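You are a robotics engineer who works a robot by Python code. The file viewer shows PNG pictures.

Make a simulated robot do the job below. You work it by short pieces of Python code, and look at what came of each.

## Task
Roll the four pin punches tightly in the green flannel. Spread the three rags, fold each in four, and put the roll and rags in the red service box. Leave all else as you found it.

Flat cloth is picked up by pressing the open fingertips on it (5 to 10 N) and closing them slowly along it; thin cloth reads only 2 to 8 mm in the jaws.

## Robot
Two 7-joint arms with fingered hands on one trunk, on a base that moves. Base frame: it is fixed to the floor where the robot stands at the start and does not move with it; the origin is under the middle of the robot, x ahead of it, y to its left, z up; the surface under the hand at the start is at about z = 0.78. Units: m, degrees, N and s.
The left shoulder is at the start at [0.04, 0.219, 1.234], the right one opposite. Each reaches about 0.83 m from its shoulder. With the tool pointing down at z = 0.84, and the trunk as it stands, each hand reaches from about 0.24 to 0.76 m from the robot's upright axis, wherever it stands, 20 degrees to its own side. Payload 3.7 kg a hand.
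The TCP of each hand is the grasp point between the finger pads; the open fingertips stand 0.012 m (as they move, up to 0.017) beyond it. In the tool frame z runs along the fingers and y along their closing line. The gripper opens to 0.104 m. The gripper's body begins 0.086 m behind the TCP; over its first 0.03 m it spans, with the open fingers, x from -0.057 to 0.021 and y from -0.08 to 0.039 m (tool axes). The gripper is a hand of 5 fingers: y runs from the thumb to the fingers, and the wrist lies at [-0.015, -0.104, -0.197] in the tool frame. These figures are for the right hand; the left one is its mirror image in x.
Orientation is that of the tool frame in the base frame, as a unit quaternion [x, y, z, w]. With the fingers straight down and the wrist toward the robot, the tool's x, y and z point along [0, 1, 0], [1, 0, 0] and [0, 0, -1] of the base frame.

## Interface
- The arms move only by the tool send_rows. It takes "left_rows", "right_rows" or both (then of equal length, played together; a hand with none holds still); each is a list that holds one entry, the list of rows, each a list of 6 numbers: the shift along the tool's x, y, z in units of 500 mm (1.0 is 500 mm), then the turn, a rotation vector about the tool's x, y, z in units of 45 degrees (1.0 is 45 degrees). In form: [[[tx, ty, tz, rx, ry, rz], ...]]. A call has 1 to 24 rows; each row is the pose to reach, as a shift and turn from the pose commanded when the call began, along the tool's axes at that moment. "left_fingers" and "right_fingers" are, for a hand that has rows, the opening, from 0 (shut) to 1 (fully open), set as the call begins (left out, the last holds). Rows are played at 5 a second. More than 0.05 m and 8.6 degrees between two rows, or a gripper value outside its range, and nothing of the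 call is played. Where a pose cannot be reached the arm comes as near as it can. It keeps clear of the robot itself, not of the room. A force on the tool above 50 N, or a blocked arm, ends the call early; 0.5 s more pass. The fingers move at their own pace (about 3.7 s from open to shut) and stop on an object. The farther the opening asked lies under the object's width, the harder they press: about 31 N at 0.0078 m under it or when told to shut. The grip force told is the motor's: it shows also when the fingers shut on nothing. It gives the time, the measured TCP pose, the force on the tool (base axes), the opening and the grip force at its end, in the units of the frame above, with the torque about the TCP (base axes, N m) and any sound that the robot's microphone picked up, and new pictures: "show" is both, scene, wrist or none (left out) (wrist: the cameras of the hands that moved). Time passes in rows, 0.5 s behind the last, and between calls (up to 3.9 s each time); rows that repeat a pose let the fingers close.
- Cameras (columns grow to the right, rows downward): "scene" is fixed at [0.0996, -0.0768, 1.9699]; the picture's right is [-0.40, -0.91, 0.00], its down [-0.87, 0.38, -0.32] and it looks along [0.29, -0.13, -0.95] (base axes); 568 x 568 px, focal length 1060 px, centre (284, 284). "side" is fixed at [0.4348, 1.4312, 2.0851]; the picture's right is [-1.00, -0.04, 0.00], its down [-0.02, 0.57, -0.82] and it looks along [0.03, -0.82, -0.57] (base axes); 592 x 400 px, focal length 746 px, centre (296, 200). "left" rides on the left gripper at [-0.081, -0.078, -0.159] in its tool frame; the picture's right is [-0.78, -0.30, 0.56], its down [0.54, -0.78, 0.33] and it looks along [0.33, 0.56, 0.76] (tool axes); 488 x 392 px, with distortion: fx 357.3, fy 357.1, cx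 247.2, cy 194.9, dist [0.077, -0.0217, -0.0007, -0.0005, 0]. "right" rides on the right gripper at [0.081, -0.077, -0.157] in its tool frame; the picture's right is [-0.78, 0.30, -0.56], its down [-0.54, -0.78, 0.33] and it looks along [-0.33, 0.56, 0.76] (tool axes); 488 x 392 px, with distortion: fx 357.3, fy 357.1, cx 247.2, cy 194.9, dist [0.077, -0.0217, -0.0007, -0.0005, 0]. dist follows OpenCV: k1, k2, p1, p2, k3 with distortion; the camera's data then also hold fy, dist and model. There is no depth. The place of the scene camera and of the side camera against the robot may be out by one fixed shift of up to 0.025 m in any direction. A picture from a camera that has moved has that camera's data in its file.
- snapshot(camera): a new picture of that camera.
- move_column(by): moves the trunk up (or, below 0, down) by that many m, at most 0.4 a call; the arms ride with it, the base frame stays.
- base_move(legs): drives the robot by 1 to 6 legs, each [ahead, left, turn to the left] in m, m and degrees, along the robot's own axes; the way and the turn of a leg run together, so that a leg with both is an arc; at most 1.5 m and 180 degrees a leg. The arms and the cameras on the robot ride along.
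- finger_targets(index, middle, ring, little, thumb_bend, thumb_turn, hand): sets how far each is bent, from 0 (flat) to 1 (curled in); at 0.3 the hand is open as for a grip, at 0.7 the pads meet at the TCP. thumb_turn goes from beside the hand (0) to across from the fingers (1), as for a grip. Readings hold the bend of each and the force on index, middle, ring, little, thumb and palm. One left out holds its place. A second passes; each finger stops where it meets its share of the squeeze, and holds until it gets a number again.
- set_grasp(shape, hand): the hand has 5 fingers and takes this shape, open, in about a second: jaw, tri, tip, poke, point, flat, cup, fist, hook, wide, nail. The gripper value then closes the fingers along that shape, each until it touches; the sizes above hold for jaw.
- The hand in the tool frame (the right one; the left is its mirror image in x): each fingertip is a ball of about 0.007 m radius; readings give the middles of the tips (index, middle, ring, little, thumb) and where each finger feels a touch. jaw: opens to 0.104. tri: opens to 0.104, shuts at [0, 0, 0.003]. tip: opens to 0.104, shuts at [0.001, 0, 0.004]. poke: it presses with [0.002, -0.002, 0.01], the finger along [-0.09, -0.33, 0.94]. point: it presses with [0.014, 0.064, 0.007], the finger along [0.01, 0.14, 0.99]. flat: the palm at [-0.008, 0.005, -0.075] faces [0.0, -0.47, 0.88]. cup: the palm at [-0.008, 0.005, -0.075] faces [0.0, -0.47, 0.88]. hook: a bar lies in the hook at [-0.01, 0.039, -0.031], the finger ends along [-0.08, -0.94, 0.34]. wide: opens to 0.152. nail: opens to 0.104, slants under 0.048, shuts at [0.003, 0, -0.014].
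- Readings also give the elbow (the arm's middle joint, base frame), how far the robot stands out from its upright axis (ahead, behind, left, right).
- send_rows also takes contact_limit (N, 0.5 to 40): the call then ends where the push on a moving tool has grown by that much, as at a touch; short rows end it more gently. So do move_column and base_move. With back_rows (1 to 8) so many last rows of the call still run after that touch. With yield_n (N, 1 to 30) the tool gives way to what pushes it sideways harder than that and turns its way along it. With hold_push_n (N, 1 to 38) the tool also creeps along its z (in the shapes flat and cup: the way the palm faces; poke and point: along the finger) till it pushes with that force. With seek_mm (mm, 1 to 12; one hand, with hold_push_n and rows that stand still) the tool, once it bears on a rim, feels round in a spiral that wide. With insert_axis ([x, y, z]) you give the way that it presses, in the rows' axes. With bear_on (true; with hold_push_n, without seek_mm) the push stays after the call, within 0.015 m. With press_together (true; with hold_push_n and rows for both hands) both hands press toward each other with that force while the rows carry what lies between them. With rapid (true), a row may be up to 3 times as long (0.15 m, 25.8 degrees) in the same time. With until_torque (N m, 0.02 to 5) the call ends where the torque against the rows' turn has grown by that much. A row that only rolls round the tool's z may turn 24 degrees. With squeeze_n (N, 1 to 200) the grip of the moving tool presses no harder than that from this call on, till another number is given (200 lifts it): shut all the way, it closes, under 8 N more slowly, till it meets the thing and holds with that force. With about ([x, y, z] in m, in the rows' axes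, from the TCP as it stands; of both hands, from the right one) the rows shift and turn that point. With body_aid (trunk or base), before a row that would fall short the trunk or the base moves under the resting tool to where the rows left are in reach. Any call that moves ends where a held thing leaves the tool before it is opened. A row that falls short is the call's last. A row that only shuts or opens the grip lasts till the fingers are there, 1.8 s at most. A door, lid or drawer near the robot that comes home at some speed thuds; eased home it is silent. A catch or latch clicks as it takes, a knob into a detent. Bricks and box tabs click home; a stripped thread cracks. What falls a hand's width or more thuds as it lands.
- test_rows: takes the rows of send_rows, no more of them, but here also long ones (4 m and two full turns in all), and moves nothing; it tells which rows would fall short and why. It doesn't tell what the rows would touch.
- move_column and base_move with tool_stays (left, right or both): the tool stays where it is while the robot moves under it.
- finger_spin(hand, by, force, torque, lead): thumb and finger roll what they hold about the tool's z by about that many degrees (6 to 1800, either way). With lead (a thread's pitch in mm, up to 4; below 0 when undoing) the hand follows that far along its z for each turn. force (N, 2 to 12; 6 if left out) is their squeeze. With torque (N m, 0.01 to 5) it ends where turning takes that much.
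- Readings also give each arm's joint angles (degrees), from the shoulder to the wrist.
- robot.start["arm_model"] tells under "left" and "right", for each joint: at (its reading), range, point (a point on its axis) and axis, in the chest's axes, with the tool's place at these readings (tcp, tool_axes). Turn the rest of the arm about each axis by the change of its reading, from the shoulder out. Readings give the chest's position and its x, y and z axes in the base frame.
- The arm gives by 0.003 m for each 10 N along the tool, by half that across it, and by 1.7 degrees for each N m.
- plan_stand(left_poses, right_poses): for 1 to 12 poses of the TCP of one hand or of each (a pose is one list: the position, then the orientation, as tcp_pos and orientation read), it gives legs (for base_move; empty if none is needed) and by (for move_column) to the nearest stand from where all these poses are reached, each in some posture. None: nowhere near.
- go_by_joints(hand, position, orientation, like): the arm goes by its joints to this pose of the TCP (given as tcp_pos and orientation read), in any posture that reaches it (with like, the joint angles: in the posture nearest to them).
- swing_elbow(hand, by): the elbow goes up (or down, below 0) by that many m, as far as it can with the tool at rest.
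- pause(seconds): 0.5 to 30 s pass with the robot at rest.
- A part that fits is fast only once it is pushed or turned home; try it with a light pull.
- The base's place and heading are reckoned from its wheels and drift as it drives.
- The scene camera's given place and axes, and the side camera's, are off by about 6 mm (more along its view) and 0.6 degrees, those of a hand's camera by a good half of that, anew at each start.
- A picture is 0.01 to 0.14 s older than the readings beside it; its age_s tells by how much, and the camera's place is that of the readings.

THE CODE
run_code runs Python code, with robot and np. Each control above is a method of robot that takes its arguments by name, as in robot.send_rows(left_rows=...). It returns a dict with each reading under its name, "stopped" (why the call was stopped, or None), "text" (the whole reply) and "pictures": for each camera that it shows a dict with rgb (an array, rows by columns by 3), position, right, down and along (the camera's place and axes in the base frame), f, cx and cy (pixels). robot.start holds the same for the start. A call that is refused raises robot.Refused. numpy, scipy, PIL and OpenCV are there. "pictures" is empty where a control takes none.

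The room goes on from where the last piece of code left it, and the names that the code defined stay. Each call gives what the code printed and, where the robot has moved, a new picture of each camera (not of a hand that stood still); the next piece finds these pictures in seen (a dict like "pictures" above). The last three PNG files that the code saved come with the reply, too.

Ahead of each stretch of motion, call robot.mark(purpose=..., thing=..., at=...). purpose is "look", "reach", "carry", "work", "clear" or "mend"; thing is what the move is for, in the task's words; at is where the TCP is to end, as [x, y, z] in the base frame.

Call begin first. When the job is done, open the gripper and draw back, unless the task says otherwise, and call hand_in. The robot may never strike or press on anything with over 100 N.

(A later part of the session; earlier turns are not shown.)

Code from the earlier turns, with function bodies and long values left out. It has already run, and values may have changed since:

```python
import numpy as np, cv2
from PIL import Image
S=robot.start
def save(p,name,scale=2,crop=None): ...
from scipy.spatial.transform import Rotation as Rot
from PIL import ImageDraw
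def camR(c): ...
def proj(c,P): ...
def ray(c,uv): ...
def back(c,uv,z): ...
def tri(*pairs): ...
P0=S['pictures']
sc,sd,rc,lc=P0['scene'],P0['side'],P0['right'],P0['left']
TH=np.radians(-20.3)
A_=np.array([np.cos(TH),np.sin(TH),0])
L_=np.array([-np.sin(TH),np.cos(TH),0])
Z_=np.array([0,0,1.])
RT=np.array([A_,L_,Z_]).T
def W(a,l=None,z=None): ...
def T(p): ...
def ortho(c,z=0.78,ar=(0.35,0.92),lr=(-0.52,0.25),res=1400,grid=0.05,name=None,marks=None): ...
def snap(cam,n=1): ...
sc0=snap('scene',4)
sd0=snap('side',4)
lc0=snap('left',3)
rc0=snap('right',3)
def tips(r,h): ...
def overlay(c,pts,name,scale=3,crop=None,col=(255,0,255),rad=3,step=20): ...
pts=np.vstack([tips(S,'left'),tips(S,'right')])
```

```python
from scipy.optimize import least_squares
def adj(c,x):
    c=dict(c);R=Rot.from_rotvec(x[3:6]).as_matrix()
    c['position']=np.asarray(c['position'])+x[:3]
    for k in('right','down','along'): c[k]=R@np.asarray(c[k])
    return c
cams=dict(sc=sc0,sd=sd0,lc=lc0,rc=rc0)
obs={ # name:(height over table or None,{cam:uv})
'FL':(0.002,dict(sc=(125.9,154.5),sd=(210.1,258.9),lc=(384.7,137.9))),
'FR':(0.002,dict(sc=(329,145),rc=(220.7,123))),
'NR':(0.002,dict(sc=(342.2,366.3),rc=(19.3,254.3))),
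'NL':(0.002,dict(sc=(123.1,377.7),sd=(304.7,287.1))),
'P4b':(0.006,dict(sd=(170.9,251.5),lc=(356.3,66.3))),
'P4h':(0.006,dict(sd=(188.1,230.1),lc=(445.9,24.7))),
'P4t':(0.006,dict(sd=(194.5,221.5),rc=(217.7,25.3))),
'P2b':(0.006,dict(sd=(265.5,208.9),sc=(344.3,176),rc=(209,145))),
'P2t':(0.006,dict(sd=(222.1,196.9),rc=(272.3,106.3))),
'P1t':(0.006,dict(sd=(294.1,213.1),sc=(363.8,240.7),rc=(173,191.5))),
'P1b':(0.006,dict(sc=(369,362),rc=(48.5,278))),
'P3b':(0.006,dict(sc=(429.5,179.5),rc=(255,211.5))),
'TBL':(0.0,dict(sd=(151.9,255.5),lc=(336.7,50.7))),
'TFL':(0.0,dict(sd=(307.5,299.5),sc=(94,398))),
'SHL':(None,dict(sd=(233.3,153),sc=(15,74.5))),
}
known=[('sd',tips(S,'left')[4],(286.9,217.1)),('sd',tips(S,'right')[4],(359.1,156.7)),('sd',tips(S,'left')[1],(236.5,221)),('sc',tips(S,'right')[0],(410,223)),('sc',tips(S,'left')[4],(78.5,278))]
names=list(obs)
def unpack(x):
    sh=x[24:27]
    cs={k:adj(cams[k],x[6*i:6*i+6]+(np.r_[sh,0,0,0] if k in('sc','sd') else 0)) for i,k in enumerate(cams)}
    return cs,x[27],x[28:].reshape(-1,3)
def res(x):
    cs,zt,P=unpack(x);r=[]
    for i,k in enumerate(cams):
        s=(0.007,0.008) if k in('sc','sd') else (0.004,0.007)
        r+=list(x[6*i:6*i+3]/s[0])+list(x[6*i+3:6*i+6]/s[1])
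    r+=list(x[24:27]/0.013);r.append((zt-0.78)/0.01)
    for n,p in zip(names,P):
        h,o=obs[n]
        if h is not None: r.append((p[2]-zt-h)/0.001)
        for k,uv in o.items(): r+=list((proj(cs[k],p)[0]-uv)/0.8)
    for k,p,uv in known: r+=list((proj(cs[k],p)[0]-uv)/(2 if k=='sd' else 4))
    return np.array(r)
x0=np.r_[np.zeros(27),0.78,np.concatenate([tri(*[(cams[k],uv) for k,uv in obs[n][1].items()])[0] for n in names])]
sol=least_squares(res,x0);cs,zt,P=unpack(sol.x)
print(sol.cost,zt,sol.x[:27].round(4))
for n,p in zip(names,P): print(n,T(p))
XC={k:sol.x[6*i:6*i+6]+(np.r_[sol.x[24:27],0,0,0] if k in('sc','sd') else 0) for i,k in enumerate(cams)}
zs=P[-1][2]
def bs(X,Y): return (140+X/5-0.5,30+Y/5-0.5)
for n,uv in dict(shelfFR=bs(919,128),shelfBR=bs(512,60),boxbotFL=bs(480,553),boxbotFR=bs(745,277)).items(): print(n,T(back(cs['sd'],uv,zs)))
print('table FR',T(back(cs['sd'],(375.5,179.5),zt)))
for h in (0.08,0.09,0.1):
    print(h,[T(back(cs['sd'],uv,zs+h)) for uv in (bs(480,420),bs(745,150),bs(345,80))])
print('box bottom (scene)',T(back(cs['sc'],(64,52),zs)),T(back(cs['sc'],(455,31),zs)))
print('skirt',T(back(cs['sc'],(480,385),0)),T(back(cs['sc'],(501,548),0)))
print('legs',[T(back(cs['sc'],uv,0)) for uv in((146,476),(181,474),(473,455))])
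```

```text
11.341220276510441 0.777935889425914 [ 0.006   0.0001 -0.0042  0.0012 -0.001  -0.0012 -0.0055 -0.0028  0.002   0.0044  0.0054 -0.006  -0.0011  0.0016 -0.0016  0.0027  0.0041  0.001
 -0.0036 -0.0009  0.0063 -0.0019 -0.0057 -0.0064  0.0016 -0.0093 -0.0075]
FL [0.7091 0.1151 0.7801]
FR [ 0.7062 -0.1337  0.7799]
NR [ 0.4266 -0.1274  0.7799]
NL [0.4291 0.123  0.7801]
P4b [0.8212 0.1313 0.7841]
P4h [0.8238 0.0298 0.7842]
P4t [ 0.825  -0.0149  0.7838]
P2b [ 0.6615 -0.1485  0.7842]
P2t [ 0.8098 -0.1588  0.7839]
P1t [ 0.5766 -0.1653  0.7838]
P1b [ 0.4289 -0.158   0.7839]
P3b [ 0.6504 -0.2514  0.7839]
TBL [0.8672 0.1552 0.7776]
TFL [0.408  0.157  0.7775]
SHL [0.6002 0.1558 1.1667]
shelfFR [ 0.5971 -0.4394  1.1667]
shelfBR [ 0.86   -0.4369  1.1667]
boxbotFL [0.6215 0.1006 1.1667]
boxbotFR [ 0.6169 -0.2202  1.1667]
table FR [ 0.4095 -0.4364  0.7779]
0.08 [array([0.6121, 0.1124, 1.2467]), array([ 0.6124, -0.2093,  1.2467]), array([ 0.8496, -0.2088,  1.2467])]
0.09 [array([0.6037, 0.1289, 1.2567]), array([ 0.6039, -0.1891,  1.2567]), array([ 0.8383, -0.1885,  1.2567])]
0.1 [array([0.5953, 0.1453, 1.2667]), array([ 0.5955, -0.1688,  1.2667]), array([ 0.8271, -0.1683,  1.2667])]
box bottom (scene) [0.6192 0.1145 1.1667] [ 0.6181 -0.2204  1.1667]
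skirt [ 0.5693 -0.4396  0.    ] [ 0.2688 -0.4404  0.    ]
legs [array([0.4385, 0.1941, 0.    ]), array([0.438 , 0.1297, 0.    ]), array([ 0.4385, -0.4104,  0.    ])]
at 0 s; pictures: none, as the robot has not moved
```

```python
overlay(sd0,None,'b.png',5,crop=(330,220,592,400))
SD=cs['sd'];SC=cs['sc']
for uv in [(380,398),(400,385),(417,377),(440,385),(500,390)]:
    print(uv,[back(SD,uv,z).round(3) for z in (0.2,0.3,0.4,0.5)])
print([back(SC,(260,563),z).round(3) for z in (0.1,0.2,0.3,0.4,1.2,1.6)])
RD=np.array([[0,1,0],[1,0,0],[0,0,-1.]]).T
def Rz(d): return Rot.from_euler('z',d,degrees=True).as_matrix()
def ori(yaw=0,pitch=0,roll=0):
    # bench frame. yaw: + to the left; pitch + : fingers swing ahead (wrist back); roll + : about closing line, fingers swing to tool +x
    return RT@Rz(yaw)@Rot.from_euler('y',-pitch,degrees=True).as_matrix()@Rot.from_euler('x',roll,degrees=True).as_matrix()@RD
def pose(a,l,z,yaw=0,pitch=0,roll=0): return list(W(a,l,z))+list(Rot.from_matrix(ori(yaw,pitch,roll)).as_quat())
print(RT.T@ori(0,20,0)[:,2],RT.T@ori(0,0,20)[:,2])
for nm,kw in dict(P4=dict(left_poses=[pose(0.823,0.075,0.79,0,15)]),
   P3=dict(right_poses=[pose(0.705,-0.25,0.79,90)]),
   box=dict(right_poses=[pose(0.72,-0.1,1.2,0,20)]),
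   purple=dict(right_poses=[pose(0.76,-0.3,0.8,0,15)])).items():
    r=robot.plan_stand(**kw);print(nm,r['text'])
r=robot.test_rows(right_rows=[[[0.1,0.1,0.1,0,0,0]]]);print(r)
```

```text
(380, 398) [array([ 0.202, -0.167,  0.2  ]), array([ 0.214, -0.083,  0.3  ]), array([0.226, 0.002, 0.4  ]), array([0.238, 0.086, 0.5  ])]
(400, 385) [array([ 0.134, -0.223,  0.2  ]), array([ 0.15 , -0.135,  0.3  ]), array([ 0.165, -0.048,  0.4  ]), array([0.181, 0.039, 0.5  ])]
(417, 377) [array([ 0.075, -0.258,  0.2  ]), array([ 0.094, -0.169,  0.3  ]), array([ 0.113, -0.08 ,  0.4  ]), array([0.132, 0.009, 0.5  ])]
(440, 385) [array([ 0.004, -0.227,  0.2  ]), array([ 0.027, -0.139,  0.3  ]), array([ 0.049, -0.052,  0.4  ]), array([0.072, 0.036, 0.5  ])]
(500, 390) [array([-0.187, -0.213,  0.2  ]), array([-0.154, -0.126,  0.3  ]), array([-0.121, -0.039,  0.4  ]), array([-0.088,  0.048,  0.5  ])]
[array([ 0.244, -0.099,  0.1  ]), array([ 0.237, -0.098,  0.2  ]), array([ 0.229, -0.098,  0.3  ]), array([ 0.222, -0.097,  0.4  ]), array([ 0.163, -0.091,  1.2  ]), array([ 0.134, -0.089,  1.6  ])]
[ 0.342  -0.     -0.9397] [ 0.      0.342  -0.9397]
P4 legs: [[0.225, -0.225, 0.0]]
by: -0.1
P3 legs: [[0.15, -0.15, 0.0]]
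by: 0.0
box legs: []
by: 0.0
purple legs: [[0.075, -0.075, 0.0]]
by: 0.0
{'stopped': None, 'text': 'every row is in reach\nright fingertips at the last pose, as now bent (base frame): [[0.467, -0.309, 0.923], [0.468, -0.326, 0.921], [0.468, -0.343, 0.925], [0.466, -0.358, 0.944], [0.35, -0.315, 0.924]]', 'every row is in reach': '', 'right fingertips at the last pose, as now bent (base frame)': [[0.467, -0.309, 0.923], [0.468, -0.326, 0.921], [0.468, -0.343, 0.925], [0.466, -0.358, 0.944], [0.35, -0.315, 0.924]], 'pictures': {}}
at 0 s; pictures: scene, side, b.png
```

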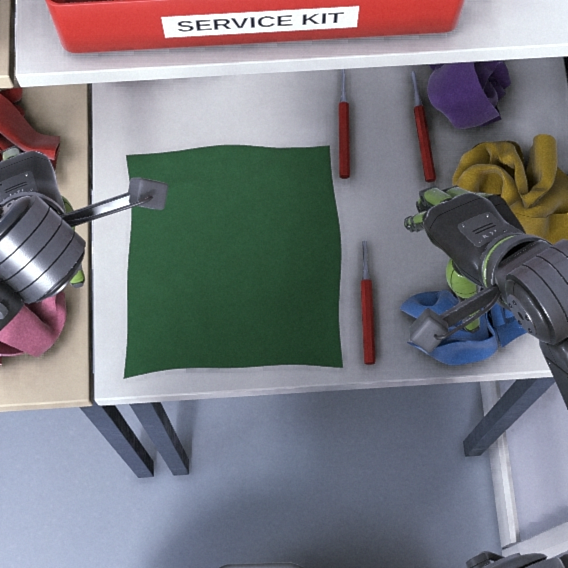

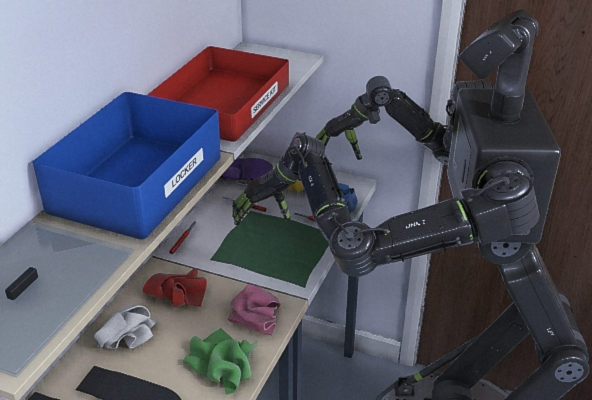

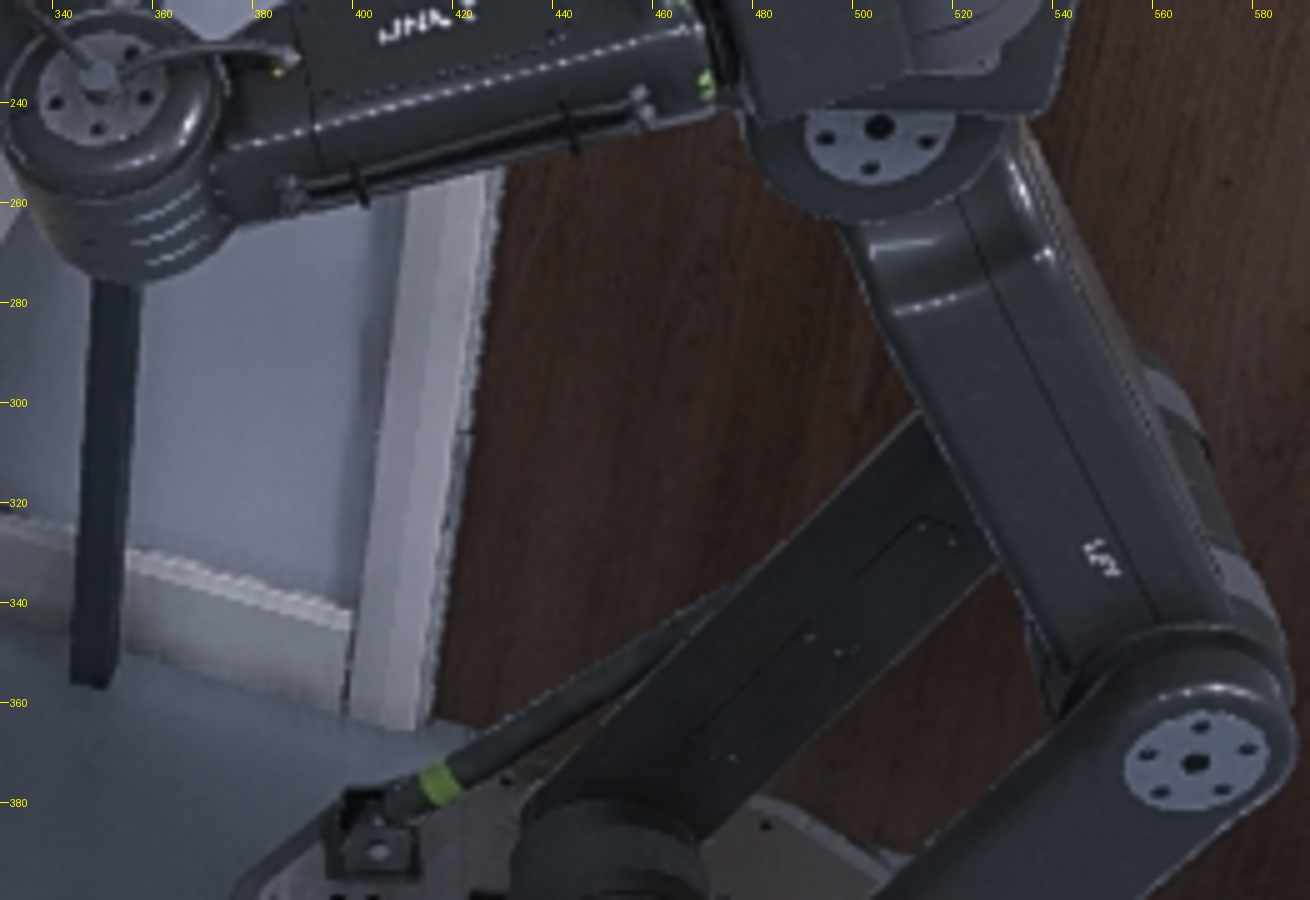

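```python
AM=S['arm_model']
def fk(h,q):
    m=AM[h];R=np.eye(3);t=np.zeros(3);pts=[]
    for i in range(7):
        p=np.array(m['point'][i]);ax=np.array(m['axis'][i]);ax=ax/np.linalg.norm(ax)
        pts.append(R@p+t)
        Ri=Rot.from_rotvec(ax*np.radians(q[i]-m['at'][i])).as_matrix()
        t=R@(p-Ri@p)+t;R=R@Ri
    return R@np.array(m['tcp'])+t,R@np.array(m['tool_axes']).T,np.array(pts)
def chest_for(a,l,head=0,dz=0):
    R=RT@Rz(head);return W(a,l,0)+R@np.array([0.002,-0.001,1.2337+dz]),R
def ik_family(h,p,R,chest,n=24):
    # analytic-ish: sweep the swivel, solve numerically
    cp,cR=chest;pc=cR.T@(np.asarray(p)-cp);Rc=cR.T@R
    m=AM[h];lo,hi=np.array(m['range']).T;sh=np.array(m['point'][1]);sg=1 if h=='left' else -1
    out=[];q=np.array([20,20,10*(-sg),90,30,-70,0.])
    for sw in np.arange(0,91,15):
        def f(q):
            t,Rq,pts=fk(h,q);e=pts[3]-sh;w=pts[5]-sh;w/=np.linalg.norm(w)
            dn=np.array([0,0,-1.]);dn-=w*(dn@w);dn/=np.linalg.norm(dn);o=np.cross(w,dn)*sg
            ang=np.arctan2(e@o,e@dn)
            return np.r_[(t-pc)*10,Rot.from_matrix(Rq@Rc.T).as_rotvec(),(ang-np.radians(sw))*0.3]
        best=None
        for q0 in (q,np.array(m['at'])):
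            s=least_squares(f,np.clip(q0,lo+1,hi-1),bounds=(lo,hi),x_scale=50,max_nfev=60)
            if best is None or s.cost<best.cost: best=s
            if s.cost<1e-6: break
        if best.cost<1e-5:
            q=best.x;pts=fk(h,q)[2]@cR.T+cp
            out.append((sw,q.round(0),T(pts[3]).round(3),T(pts[5]).round(3)))
    return out
def show(h,a,l,z,yaw=0,pitch=0,roll=0,ch=None):
    print(h,(a,l,z,yaw,pitch,roll))
    for o in ik_family(h,W(a,l,z),ori(yaw,pitch,roll),ch): print('   ',*o)
ch=chest_for(0.125,0.02)
show('left',0.823,0.075,0.79,0,15,ch=ch)
show('right',0.705,-0.25,0.79,90,ch=ch)
show('right',0.705,-0.25,0.79,90,0,-15,ch=ch)
show('right',0.48,-0.16,0.79,90,ch=ch)
show('right',0.51,0.02,0.79,0,ch=ch)
show('right',0.51,0.02,0.80,0,-45,ch=ch)
show('right',0.72,-0.1,1.2,0,20,ch=ch)
show('right',0.76,-0.3,0.8,0,10,ch=ch)
```

```text
left (0.823, 0.075, 0.79, 0, 15, 0)
    0 [ 46. -12. -11.  31. -26. -30.  34.] [0.4   0.17  1.032] [0.671 0.09  0.954]
    15 [ 47.  -8. -26.  31. -19. -32.  41.] [0.406 0.186 1.034] [0.671 0.09  0.954]
    30 [ 49.  -5. -40.  31. -11. -33.  49.] [0.413 0.199 1.04 ] [0.671 0.09  0.954]
    45 [ 52.  -2. -54.  31.  -3. -33.  56.] [0.421 0.211 1.049] [0.671 0.09  0.954]
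    60 [ 55.  -1. -69.  31.   5. -33.  64.] [0.43  0.218 1.06 ] [0.671 0.09  0.954]
    75 [ 59.   0. -83.  31.  13. -33.  72.] [0.438 0.222 1.074] [0.671 0.09  0.954]
    90 [ 63.   0. -98.  31.  21. -31.  79.] [0.446 0.222 1.088] [0.671 0.09  0.954]
right (0.705, -0.25, 0.79, 90, 0, 0)
right (0.705, -0.25, 0.79, 90, 0, -15)
    0 [  43.   12.   13.   42.   40.  -86. -115.] [ 0.391 -0.268  1.023] [ 0.668 -0.354  0.984]
    15 [  43.   17.   -1.   42.   53.  -82. -111.] [ 0.385 -0.291  1.025] [ 0.668 -0.354  0.984]
    30 [  43.   22.  -16.   42.   67.  -77. -108.] [ 0.382 -0.313  1.034] [ 0.668 -0.354  0.984]
    45 [  46.   27.  -31.   42.   80.  -72. -107.] [ 0.382 -0.332  1.046] [ 0.668 -0.354  0.984]
    60 [  49.   31.  -47.   42.   94.  -66. -106.] [ 0.386 -0.349  1.063] [ 0.668 -0.354  0.984]
    75 [  54.   34.  -63.   42.  108.  -61. -107.] [ 0.392 -0.36   1.083] [ 0.668 -0.354  0.984]
    90 [  60.   35.  -81.   42.  124.  -56. -110.] [ 0.401 -0.366  1.104] [ 0.668 -0.354  0.984]
right (0.48, -0.16, 0.79, 90, 0, 0)
    0 [   5.    1.   11.  101.   39. -110.  -88.] [ 0.215 -0.208  0.921] [ 0.495 -0.264  0.987]
    15 [   4.   12.    1.  101.   50. -102.  -80.] [ 0.208 -0.266  0.927] [ 0.495 -0.264  0.987]
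    30 [  5.  23.  -9. 101.  60. -92. -73.] [ 0.21  -0.321  0.945] [ 0.495 -0.264  0.987]
    45 [  8.  34. -21. 101.  69. -81. -68.] [ 0.222 -0.37   0.974] [ 0.495 -0.264  0.987]
    60 [ 15.  44. -35. 101.  77. -70. -64.] [ 0.241 -0.41   1.011] [ 0.495 -0.264  0.987]
    75 [ 26.  52. -53. 101.  85. -58. -62.] [ 0.268 -0.438  1.054] [ 0.495 -0.264  0.987]
    90 [ 44.  57. -78. 101.  94. -46. -62.] [ 0.3   -0.452  1.1  ] [ 0.495 -0.264  0.987]
right (0.51, 0.02, 0.79, 0, 0, 0)
    0 [  1.  -1. -40. 106. -23. -79.  39.] [ 0.187 -0.179  0.918] [0.406 0.005 0.987]
    15 [  9.   7. -50. 106. -17. -83.  51.] [ 0.23  -0.221  0.924] [0.406 0.005 0.987]
    30 [ 19.  13. -62. 106.  -9. -86.  63.] [ 0.276 -0.255  0.943] [0.406 0.005 0.987]
    45 [ 30.  18. -74. 106.  -2. -87.  75.] [ 0.324 -0.277  0.971] [0.406 0.005 0.987]
    60 [ 42.  20. -88. 106.   6. -86.  87.] [ 0.37  -0.286  1.009] [0.406 0.005 0.987]
    75 [  54.   19. -101.  106.   13.  -84.  100.] [ 0.411 -0.281  1.053] [0.406 0.005 0.987]
    90 [  66.   15. -114.  106.   20.  -81.  112.] [ 0.445 -0.263  1.099] [0.406 0.005 0.987]
right (0.51, 0.02, 0.8, 0, -45, 0)
    0 [  26.  -12.  -23.   75.    4. -110.   27.] [ 0.316 -0.123  0.966] [0.576 0.005 1.013]
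    15 [  30.   -5.  -35.   75.   19. -109.   37.] [ 0.338 -0.161  0.971] [0.576 0.005 1.013]
    30 [  36.    2.  -47.   75.   33. -104.   46.] [ 0.362 -0.195  0.986] [0.576 0.005 1.013]
    45 [ 43.   7. -60.  75.  46. -98.  53.] [ 0.388 -0.221  1.01 ] [0.576 0.005 1.013]
    60 [ 51.  11. -73.  75.  58. -91.  59.] [ 0.414 -0.238  1.042] [0.576 0.005 1.013]
    75 [ 60.  12. -87.  75.  70. -83.  63.] [ 0.437 -0.245  1.078] [0.576 0.005 1.013]
    90 [  69.   11. -101.   75.   81.  -73.   66.] [ 0.457 -0.242  1.118] [0.576 0.005 1.013]
right (0.72, -0.1, 1.2, 0, 20, 0)
    0 [  57.  -10.   -6.  102.  -10. -103.    4.] [ 0.437 -0.14   1.082] [ 0.554 -0.115  1.35 ]
    15 [  59.    1.  -16.  102.    1. -104.   17.] [ 0.447 -0.197  1.089] [ 0.554 -0.115  1.35 ]
    30 [  63.   11.  -27.  102.   13. -103.   29.] [ 0.452 -0.251  1.111] [ 0.554 -0.115  1.35 ]
    45 [ 70.  21. -38. 102.  24. -99.  41.] [ 0.452 -0.299  1.145] [ 0.554 -0.115  1.35 ]
    60 [ 78.  29. -52. 102.  34. -93.  51.] [ 0.447 -0.336  1.189] [ 0.554 -0.115  1.35 ]
    75 [ 90.  34. -68. 102.  43. -85.  61.] [ 0.437 -0.361  1.241] [ 0.554 -0.115  1.35 ]
    90 [103.  37. -86. 102.  51. -76.  69.] [ 0.423 -0.372  1.297] [ 0.554 -0.115  1.35 ]
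right (0.76, -0.3, 0.8, 0, 10, 0)
    0 [ 30.   7.  12.  64.  14. -49. -19.] [ 0.339 -0.242  0.973] [ 0.623 -0.315  0.976]
    15 [ 29.  15.  -0.  64.  19. -47.  -8.] [ 0.332 -0.279  0.977] [ 0.623 -0.315  0.976]
    30 [ 30.  22. -14.  64.  24. -44.   2.] [ 0.33  -0.314  0.989] [ 0.623 -0.315  0.976]
    45 [ 33.  29. -28.  64.  29. -40.  13.] [ 0.333 -0.346  1.01 ] [ 0.623 -0.315  0.976]
    60 [ 38.  36. -44.  64.  32. -36.  25.] [ 0.341 -0.372  1.036] [ 0.623 -0.315  0.976]
    75 [ 46.  40. -61.  64.  35. -32.  37.] [ 0.354 -0.39   1.066] [ 0.623 -0.315  0.976]
    90 [ 56.  43. -81.  64.  35. -27.  51.] [ 0.37  -0.399  1.099] [ 0.623 -0.315  0.976]
at 0 s; pictures: none, as the robot has not moved
```

```python
from scipy.spatial.transform import Slerp
last=dict(S)
def upd(r):
    for k,v in r.items():
        if k!='pictures': last[k]=v
    return r
def cur(h): return np.array(last[h+'_tcp_pos'],float),Rot.from_quat(last[h+'_orientation']).as_matrix()
def ypr(R):
    M=RT.T@R@RD.T;y,p,r=Rot.from_matrix(M).as_euler('ZYX',degrees=True);return np.array([y,-p,r]).round(1)
def st(hs=('left','right')):
    if isinstance(hs,str): hs=[hs]
    for h in hs:
        p,R=cur(h)
        print(h,'tcp',T(p).round(4),'ypr',ypr(R),'F',T(last[h+'_force']).round(1),'w',last[h+'_grip_width'],'gf',last[h+'_grasp_force'],'ff',last[h+'_finger forces'],'elbow',T(last[h+'_elbow']).round(3),'q',last[h+'_joint angles'])
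    print('   t',last['clock'],'stopped',last['stopped'])
def wp(a,l,z,yaw=0,pitch=0,roll=0): return (W(a,l,z),ori(yaw,pitch,roll))
def dense(p0,R0,wps,step,rstep,blend):
    Ps=[p0]+[w[0] for w in wps];Rs=[R0]+[w[1] for w in wps]
    s=[0]
    for i in range(len(wps)):
        d=np.linalg.norm(Ps[i+1]-Ps[i])/(wps[i][2] if len(wps[i])>2 else step)
        an=np.degrees(Rot.from_matrix(Rs[i].T@Rs[i+1]).magnitude())/rstep
        s.append(s[-1]+max(d,an,1e-3))
    s=np.array(s);Ps=np.array(Ps);sl=Slerp(s,Rot.from_matrix(np.array(Rs)))
    def f(t):
        b=min(blend,t,s[-1]-t)
        ts=np.clip(t+np.linspace(-b,b,7),0,s[-1])
        p=np.stack([np.interp(ts,s,Ps[:,k]) for k in range(3)],1).mean(0)
        return p,sl(ts).mean().as_matrix()
    return f,s[-1]
def ease(n,e=1.5):
    v=np.array([min(1,(i+1)/(e+1),(n-i)/(e+1)) for i in range(n)]);return np.cumsum(v)/v.sum(),v.sum()
def mkrows(plan,step=0.04,rstep=7.5,blend=1.0,n=None,e=1.0,hold=0):
    fs={h:dense(*cur(h),w,step,rstep,blend) for h,w in plan.items()}
    Lm=max(v[1] for v in fs.values())
    if n is None:
        n=1
        while ease(n,e)[1]<Lm and n>0: n+=1
    fr=ease(n,e)[0];out={}
    for h,(f,L) in fs.items():
        out[h]=[f(min(x,1)*L) for x in fr];out[h]+= [out[h][-1]]*hold
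    return out
def torows(p0,R0,poses):
    return [list(map(float,np.r_[R0.T@(p-p0)/0.5,np.degrees(Rot.from_matrix(R0.T@R).as_rotvec())/45])) for p,R in poses]
def play(tr,lf=None,rf=None,test=False,**kw):
    n=len(next(iter(tr.values())));k=int(np.ceil(n/24));sz=int(np.ceil(n/k));r=None
    for i in range(0,n,sz):
        args={h+'_rows':[torows(*cur(h),t[i:i+sz])] for h,t in tr.items()}
        if test:
            print(robot.test_rows(**args)['text'].split('\n')[0:3]);continue
        if lf is not None and 'left' in tr: args['left_fingers']=float(lf)
        if rf is not None and 'right' in tr: args['right_fingers']=float(rf)
        r=upd(robot.send_rows(**args,**kw))
        if r['stopped']: break
    return r
def go(left=None,right=None,lf=None,rf=None,step=0.04,rstep=7.5,blend=1.0,n=None,e=1.0,hold=0,test=False,**kw):
    plan={h:(w if isinstance(w,list) else [w]) for h,w in (('left',left),('right',right)) if w is not None}
    return play(mkrows(plan,step,rstep,blend,n,e,hold),lf,rf,test,**kw)
def mark(purpose,thing,at): robot.mark(purpose=purpose,thing=thing,at=[float(x) for x in W(at)])
wl=(np.array([0.52,0.10,0.89]),ori(20.3,15));wr=(np.array([0.39,-0.17,0.88]),ori(20.3+45))
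go(left=wl,right=wr,test=True)
mark('reach','pin punches',T(wr[0]))
r=go(left=wl,right=wr,lf=0.3,rf=0.35);st();print(r['text'])
```

```text
['every row is in reach', 'left fingertips at the last pose, as now bent (base frame): [[0.576, 0.095, 0.903], [0.577, 0.112, 0.902], [0.577, 0.129, 0.907], [0.569, 0.144, 0.924], [0.463, 0.101, 0.874]]', 'right fingertips at the last pose, as now bent (base frame): [[0.425, -0.124, 0.878], [0.438, -0.135, 0.877], [0.45, -0.147, 0.881], [0.459, -0.159, 0.9], [0.347, -0.211, 0.879]]']
left tcp [0.4518 0.2748 0.8913] ypr [20.5 14.9  0.1] F [ 0.3  0.2 -0.1] w 0.0315 gf 0.0 ff [0.1, 0.0, 0.0, 0.1, 0.0, 0.1] elbow [0.105 0.451 1.072] q [52.2, 35.5, -78.8, 109.6, 6.9, -74.8, 79.0]
right tcp [ 0.4238 -0.0244  0.881 ] ypr [65.4 -0.3  0. ] F [ 0.  -0.1  0. ] w 0.0364 gf 0.1 ff [0.0, 0.0, 0.0, 0.0, 0.1, 0.0] elbow [ 0.208 -0.319  0.958] q [5.2, 29.4, -12.2, 123.4, 44.0, -82.2, -14.7]
   t 2.6 stopped None
clock: 2.6
left_tcp_pos: [0.5191, 0.101, 0.8913]
left_orientation: [0.7, 0.702, 0.092, 0.091]
left_force: [0.4, 0.1, -0.1]
left_torque: [0.0, 0.04, -0.03]
left_grip_width: 0.0315
left_grasp_force: 0.0
left_shape: jaw
left_bend: [0.58, 0.58, 0.58, 0.58, 0.58, 1.0]
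left_finger forces: [0.1, 0.0, 0.0, 0.1, 0.0, 0.1]
left_fingertips: [[-0.0065, 0.0231, 0.0039], [0.0111, 0.0219, 0.005], [0.0269, 0.0233, -0.0001], [0.0425, 0.0257, -0.0125], [-0.0003, -0.0227, 0.0032]]
left_joint angles: [52.2, 35.5, -78.8, 109.6, 6.9, -74.8, 79.0]
left_elbow: [0.255, 0.3869, 1.0719]
right_tcp_pos: [0.389, -0.1699, 0.881]
right_orientation: [0.382, 0.924, -0.002, -0.001]
right_force: [0.0, -0.1, 0.0]
right_torque: [0.02, -0.01, 0.01]
right_grip_width: 0.0364
right_grasp_force: 0.1
right_shape: jaw
right_bend: [0.56, 0.57, 0.56, 0.56, 0.56, 1.0]
right_finger forces: [0.0, 0.0, 0.0, 0.0, 0.1, 0.0]
right_fingertips: [[0.0049, 0.0251, 0.0036], [-0.0114, 0.0247, 0.0021], [-0.0268, 0.0271, 0.0], [-0.0425, 0.0285, -0.0112], [-0.0002, -0.0249, 0.0023]]
right_joint angles: [5.2, 29.4, -12.2, 123.4, 44.0, -82.2, -14.7]
right_elbow: [0.085, -0.3711, 0.9581]
left joints allow a turn about the tool's z of: [60.0, -60.0]
right joints allow a turn about the tool's z of: [100.0, -200.0]
trunk travel left (down, up): [-0.471, 0.0]
robot x, y, heading: [0.0007, -0.0007, -0.0]
stands out: [0.57, 0.29, 0.45, 0.44]
chest position: [0.0021, -0.0005, 1.2333]
chest axes: [[1.0, 0.0, -0.0019], [0.0, 1.0, 0.0003], [0.0019, -0.0003, 1.0]]
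at 3 s; pictures: scene, right, left, side
```

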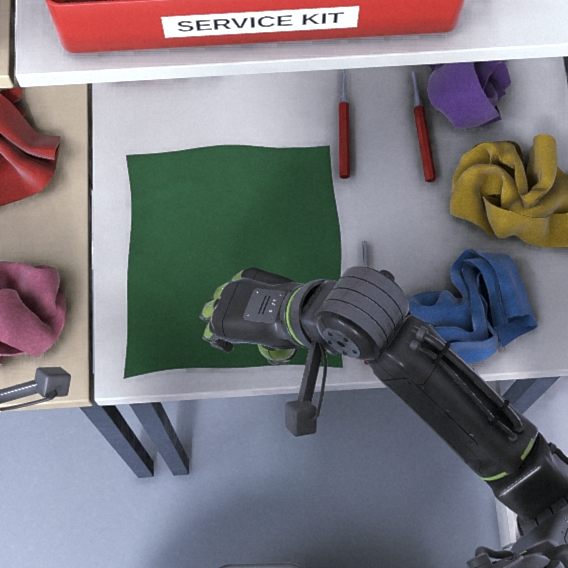

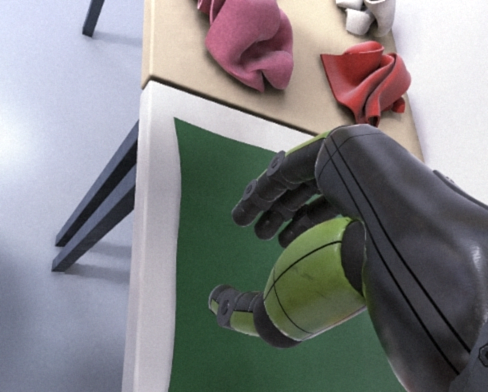

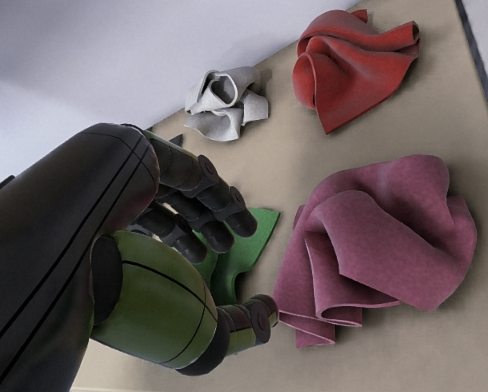

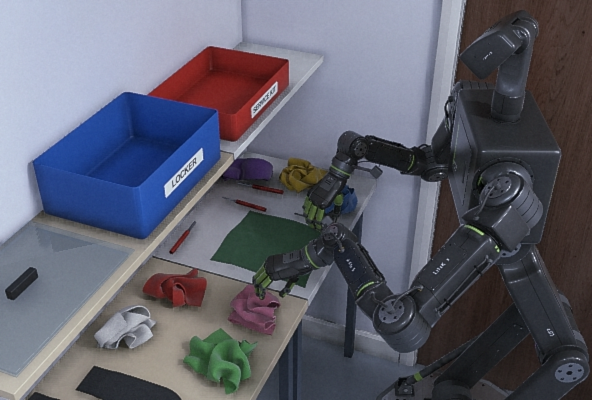

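```python
sc1=seen['scene']
mark('reach','pin punches',[0.52,-0.14,0.88])
r=upd(robot.swing_elbow(hand='right',by=-0.03));st('right');print(last['stands out'],r['text'][:200])
```

```text
right tcp [ 0.4233 -0.024   0.8811] ypr [65.3 -0.3 -0.1] F [ 0.2 -0.  -0.1] w 0.0364 gf 0.1 ff [0.0, 0.1, 0.0, 0.0, 0.1, 0.1] elbow [ 0.179 -0.263  0.932] q [3.2, 16.7, -3.5, 123.4, 38.1, -91.1, -25.1]
   t 3.7 stopped None
[0.57, 0.29, 0.45, 0.37] clock: 3.7
left_tcp_pos: [0.5194, 0.1013, 0.8911]
left_orientation: [0.701, 0.702, 0.092, 0.092]
left_force: [0.6, 0.3, -0.1]
left_torque: [-0.02, 0.06, -0.05]
left_grip_width: 0.0315
left_grasp_force
at 4 s; pictures: scene, side
```

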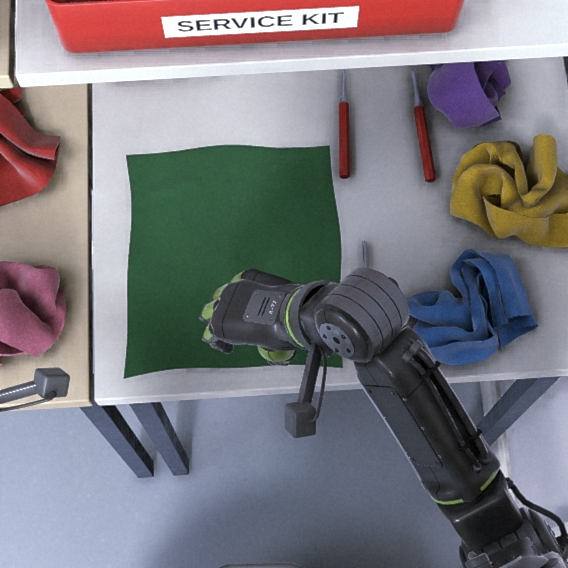

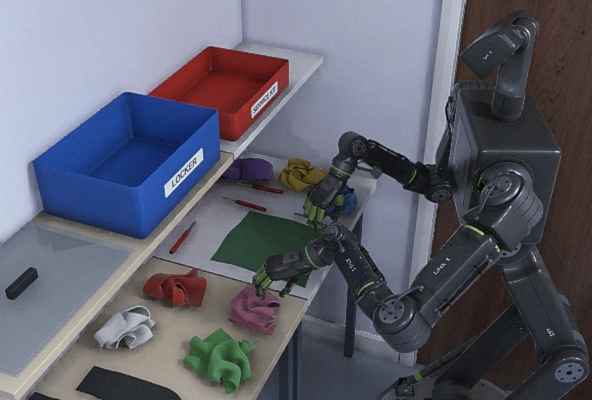

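```python
r=upd(robot.base_move(legs=[[0.132,-0.003,-20.3]]));st();print(last['robot x, y, heading'],T(last['chest position']),last['stands out'])
```

```text
left tcp [0.6475 0.1246 0.8912] ypr [ 0.3 14.9  0.1] F [ 0.4  0.3 -0.3] w 0.0315 gf 0.1 ff [0.0, 0.0, 0.1, 0.0, 0.0, 0.1] elbow [0.381 0.41  1.072] q [52.2, 35.5, -78.8, 109.4, 6.9, -74.7, 79.0]
right tcp [ 0.5184 -0.1465  0.8812] ypr [45.4 -0.4 -0.1] F [ 0.2 -0.3  0.6] w 0.0364 gf 0.1 ff [0.1, 0.0, 0.0, 0.1, 0.0, 0.0] elbow [ 0.207 -0.288  0.932] q [3.2, 16.8, -3.5, 123.4, 38.2, -91.0, -25.1]
   t 5.8 stopped None
[0.1267, -0.0239, -20.0] [0.1309 0.0204 1.234 ] [0.57, 0.29, 0.45, 0.37]
at 6 s; pictures: scene, right, left, side
```

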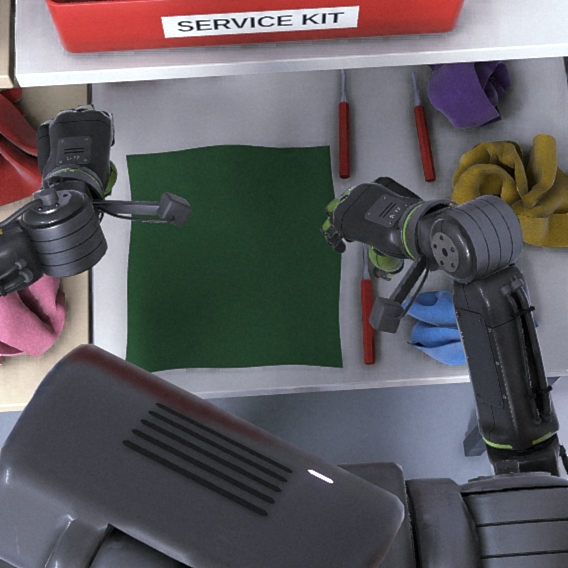

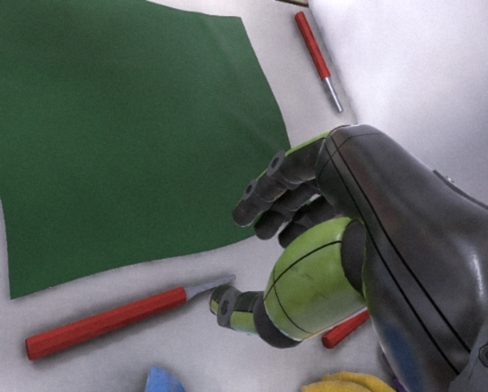

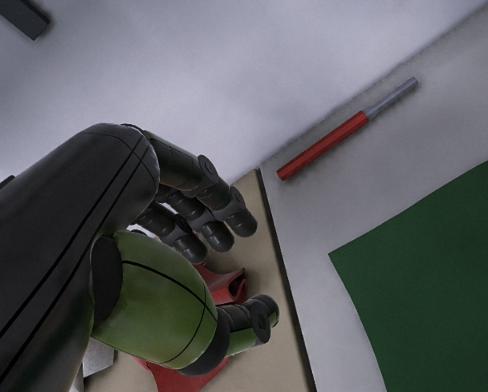

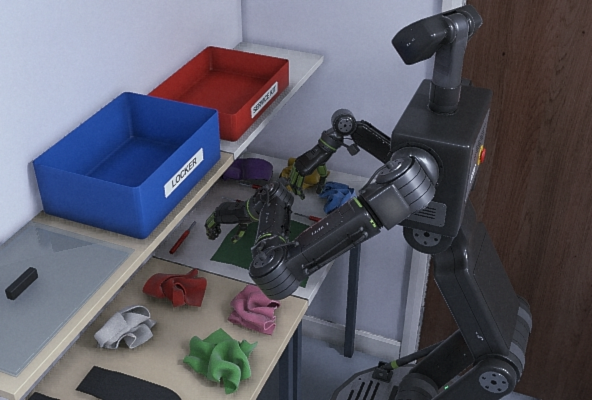

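```python
rc2=snap('right',2);lc2=snap('left',2);S2=dict(last)
def greenness(im):
    im=im.astype(float);return (im[...,1]-0.5*(im[...,0]+im[...,2]))/(im.sum(2)/3+10)
def corner(c,uv,w=5):
    g=np.clip(greenness(c['rgb'])/0.35,0,1).astype(np.float32)
    g=cv2.GaussianBlur(c['rgb'][...,0].astype(np.float32),(0,0),0.6)
    p=np.array([[uv]],np.float32);cv2.cornerSubPix(g,p,(w,w),(-1,-1),(3,40,0.01));return tuple(map(float,p[0,0].round(2)))
def redmask(im):
    im=im.astype(float);return ((im[...,0]>1.6*im[...,1])&(im[...,0]>1.5*im[...,2])&(im[...,0]>40)).astype(np.uint8)
def handle(c,uv,z=0.784):
    m=redmask(c['rgb']);n,lab=cv2.connectedComponents(m);k=lab[int(uv[1]),int(uv[0])]
    if k==0: return None
    vs,us=np.nonzero(lab==k);P=np.array([T(back(c,(u,v),z))[:2] for u,v in zip(us,vs)])
    mu=P.mean(0);d=np.linalg.svd(P-mu,full_matrices=False)[2][0];d=d*np.sign(d[np.argmax(abs(d))])
    s=(P-mu)@d;t=(P-mu)@np.array([-d[1],d[0]]);lo,hi=np.percentile(s,[0.5,99.5])
    return dict(c=(mu+d*(lo+hi)/2).round(4),ang=round(np.degrees(np.arctan2(d[1],d[0])),1),len=round(hi-lo,4),wid=round(np.ptp(np.percentile(t,[2,98])),4))
for nm,c,uvs in (('rc2',rc2,[(100,322),(312,45)]),('lc2',lc2,[(322,147)]),('rc0',rc0,[(90,248),(232,132)]),('lc0',lc0,[(400,46)]),('sc',SC,[(367,320),(344,140),(423,142)])):
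    for uv in uvs: print(nm,handle(c,uv))
print([ (corner(rc2,uv),T(back(rc2,corner(rc2,uv),0.78))) for uv in((11,299),(241,17))],corner(lc2,(328,254)),T(back(lc2,corner(lc2,(328,254)),0.78)))
ortho(rc2,0.78,name='o1.png');ortho(lc2,0.78,name='o2.png');overlay(rc2,tips(last,'right'),'c.png',2.5)
```

```text
rc2 {'c': array([ 0.4766, -0.1528]), 'ang': np.float64(-2.1), 'len': np.float64(0.0978), 'wid': np.float64(0.0123)}
rc2 {'c': array([0.8064, 0.0896]), 'ang': np.float64(91.6), 'len': np.float64(0.0987), 'wid': np.float64(0.0226)}
lc2 {'c': array([0.8253, 0.0837]), 'ang': np.float64(91.5), 'len': np.float64(0.1042), 'wid': np.float64(0.0206)}
rc0 {'c': array([ 0.4766, -0.1579]), 'ang': np.float64(-2.3), 'len': np.float64(0.0986), 'wid': np.float64(0.0124)}
rc0 {'c': array([ 0.7041, -0.1482]), 'ang': np.float64(-3.6), 'len': np.float64(0.1029), 'wid': np.float64(0.012)}
lc0 {'c': array([0.8291, 0.0792]), 'ang': np.float64(91.3), 'len': np.float64(0.1025), 'wid': np.float64(0.017)}
sc {'c': array([ 0.4772, -0.1607]), 'ang': np.float64(-2.6), 'len': np.float64(0.1001), 'wid': np.float64(0.0125)}
sc {'c': array([ 0.7112, -0.1522]), 'ang': np.float64(-4.1), 'len': np.float64(0.1019), 'wid': np.float64(0.0122)}
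sc {'c': array([ 0.6995, -0.2501]), 'ang': np.float64(2.7), 'len': np.float64(0.1013), 'wid': np.float64(0.0127)}
[((10.199999809265137, 299.20001220703125), array([ 0.4255, -0.1209,  0.78  ])), ((240.02999877929688, 16.65999984741211), array([0.6984, 0.1175, 0.78  ]))] (327.3900146484375, 253.47000122070312) [0.7087 0.1176 0.78  ]
at 6 s; pictures: o1.png, o2.png, c.png
```

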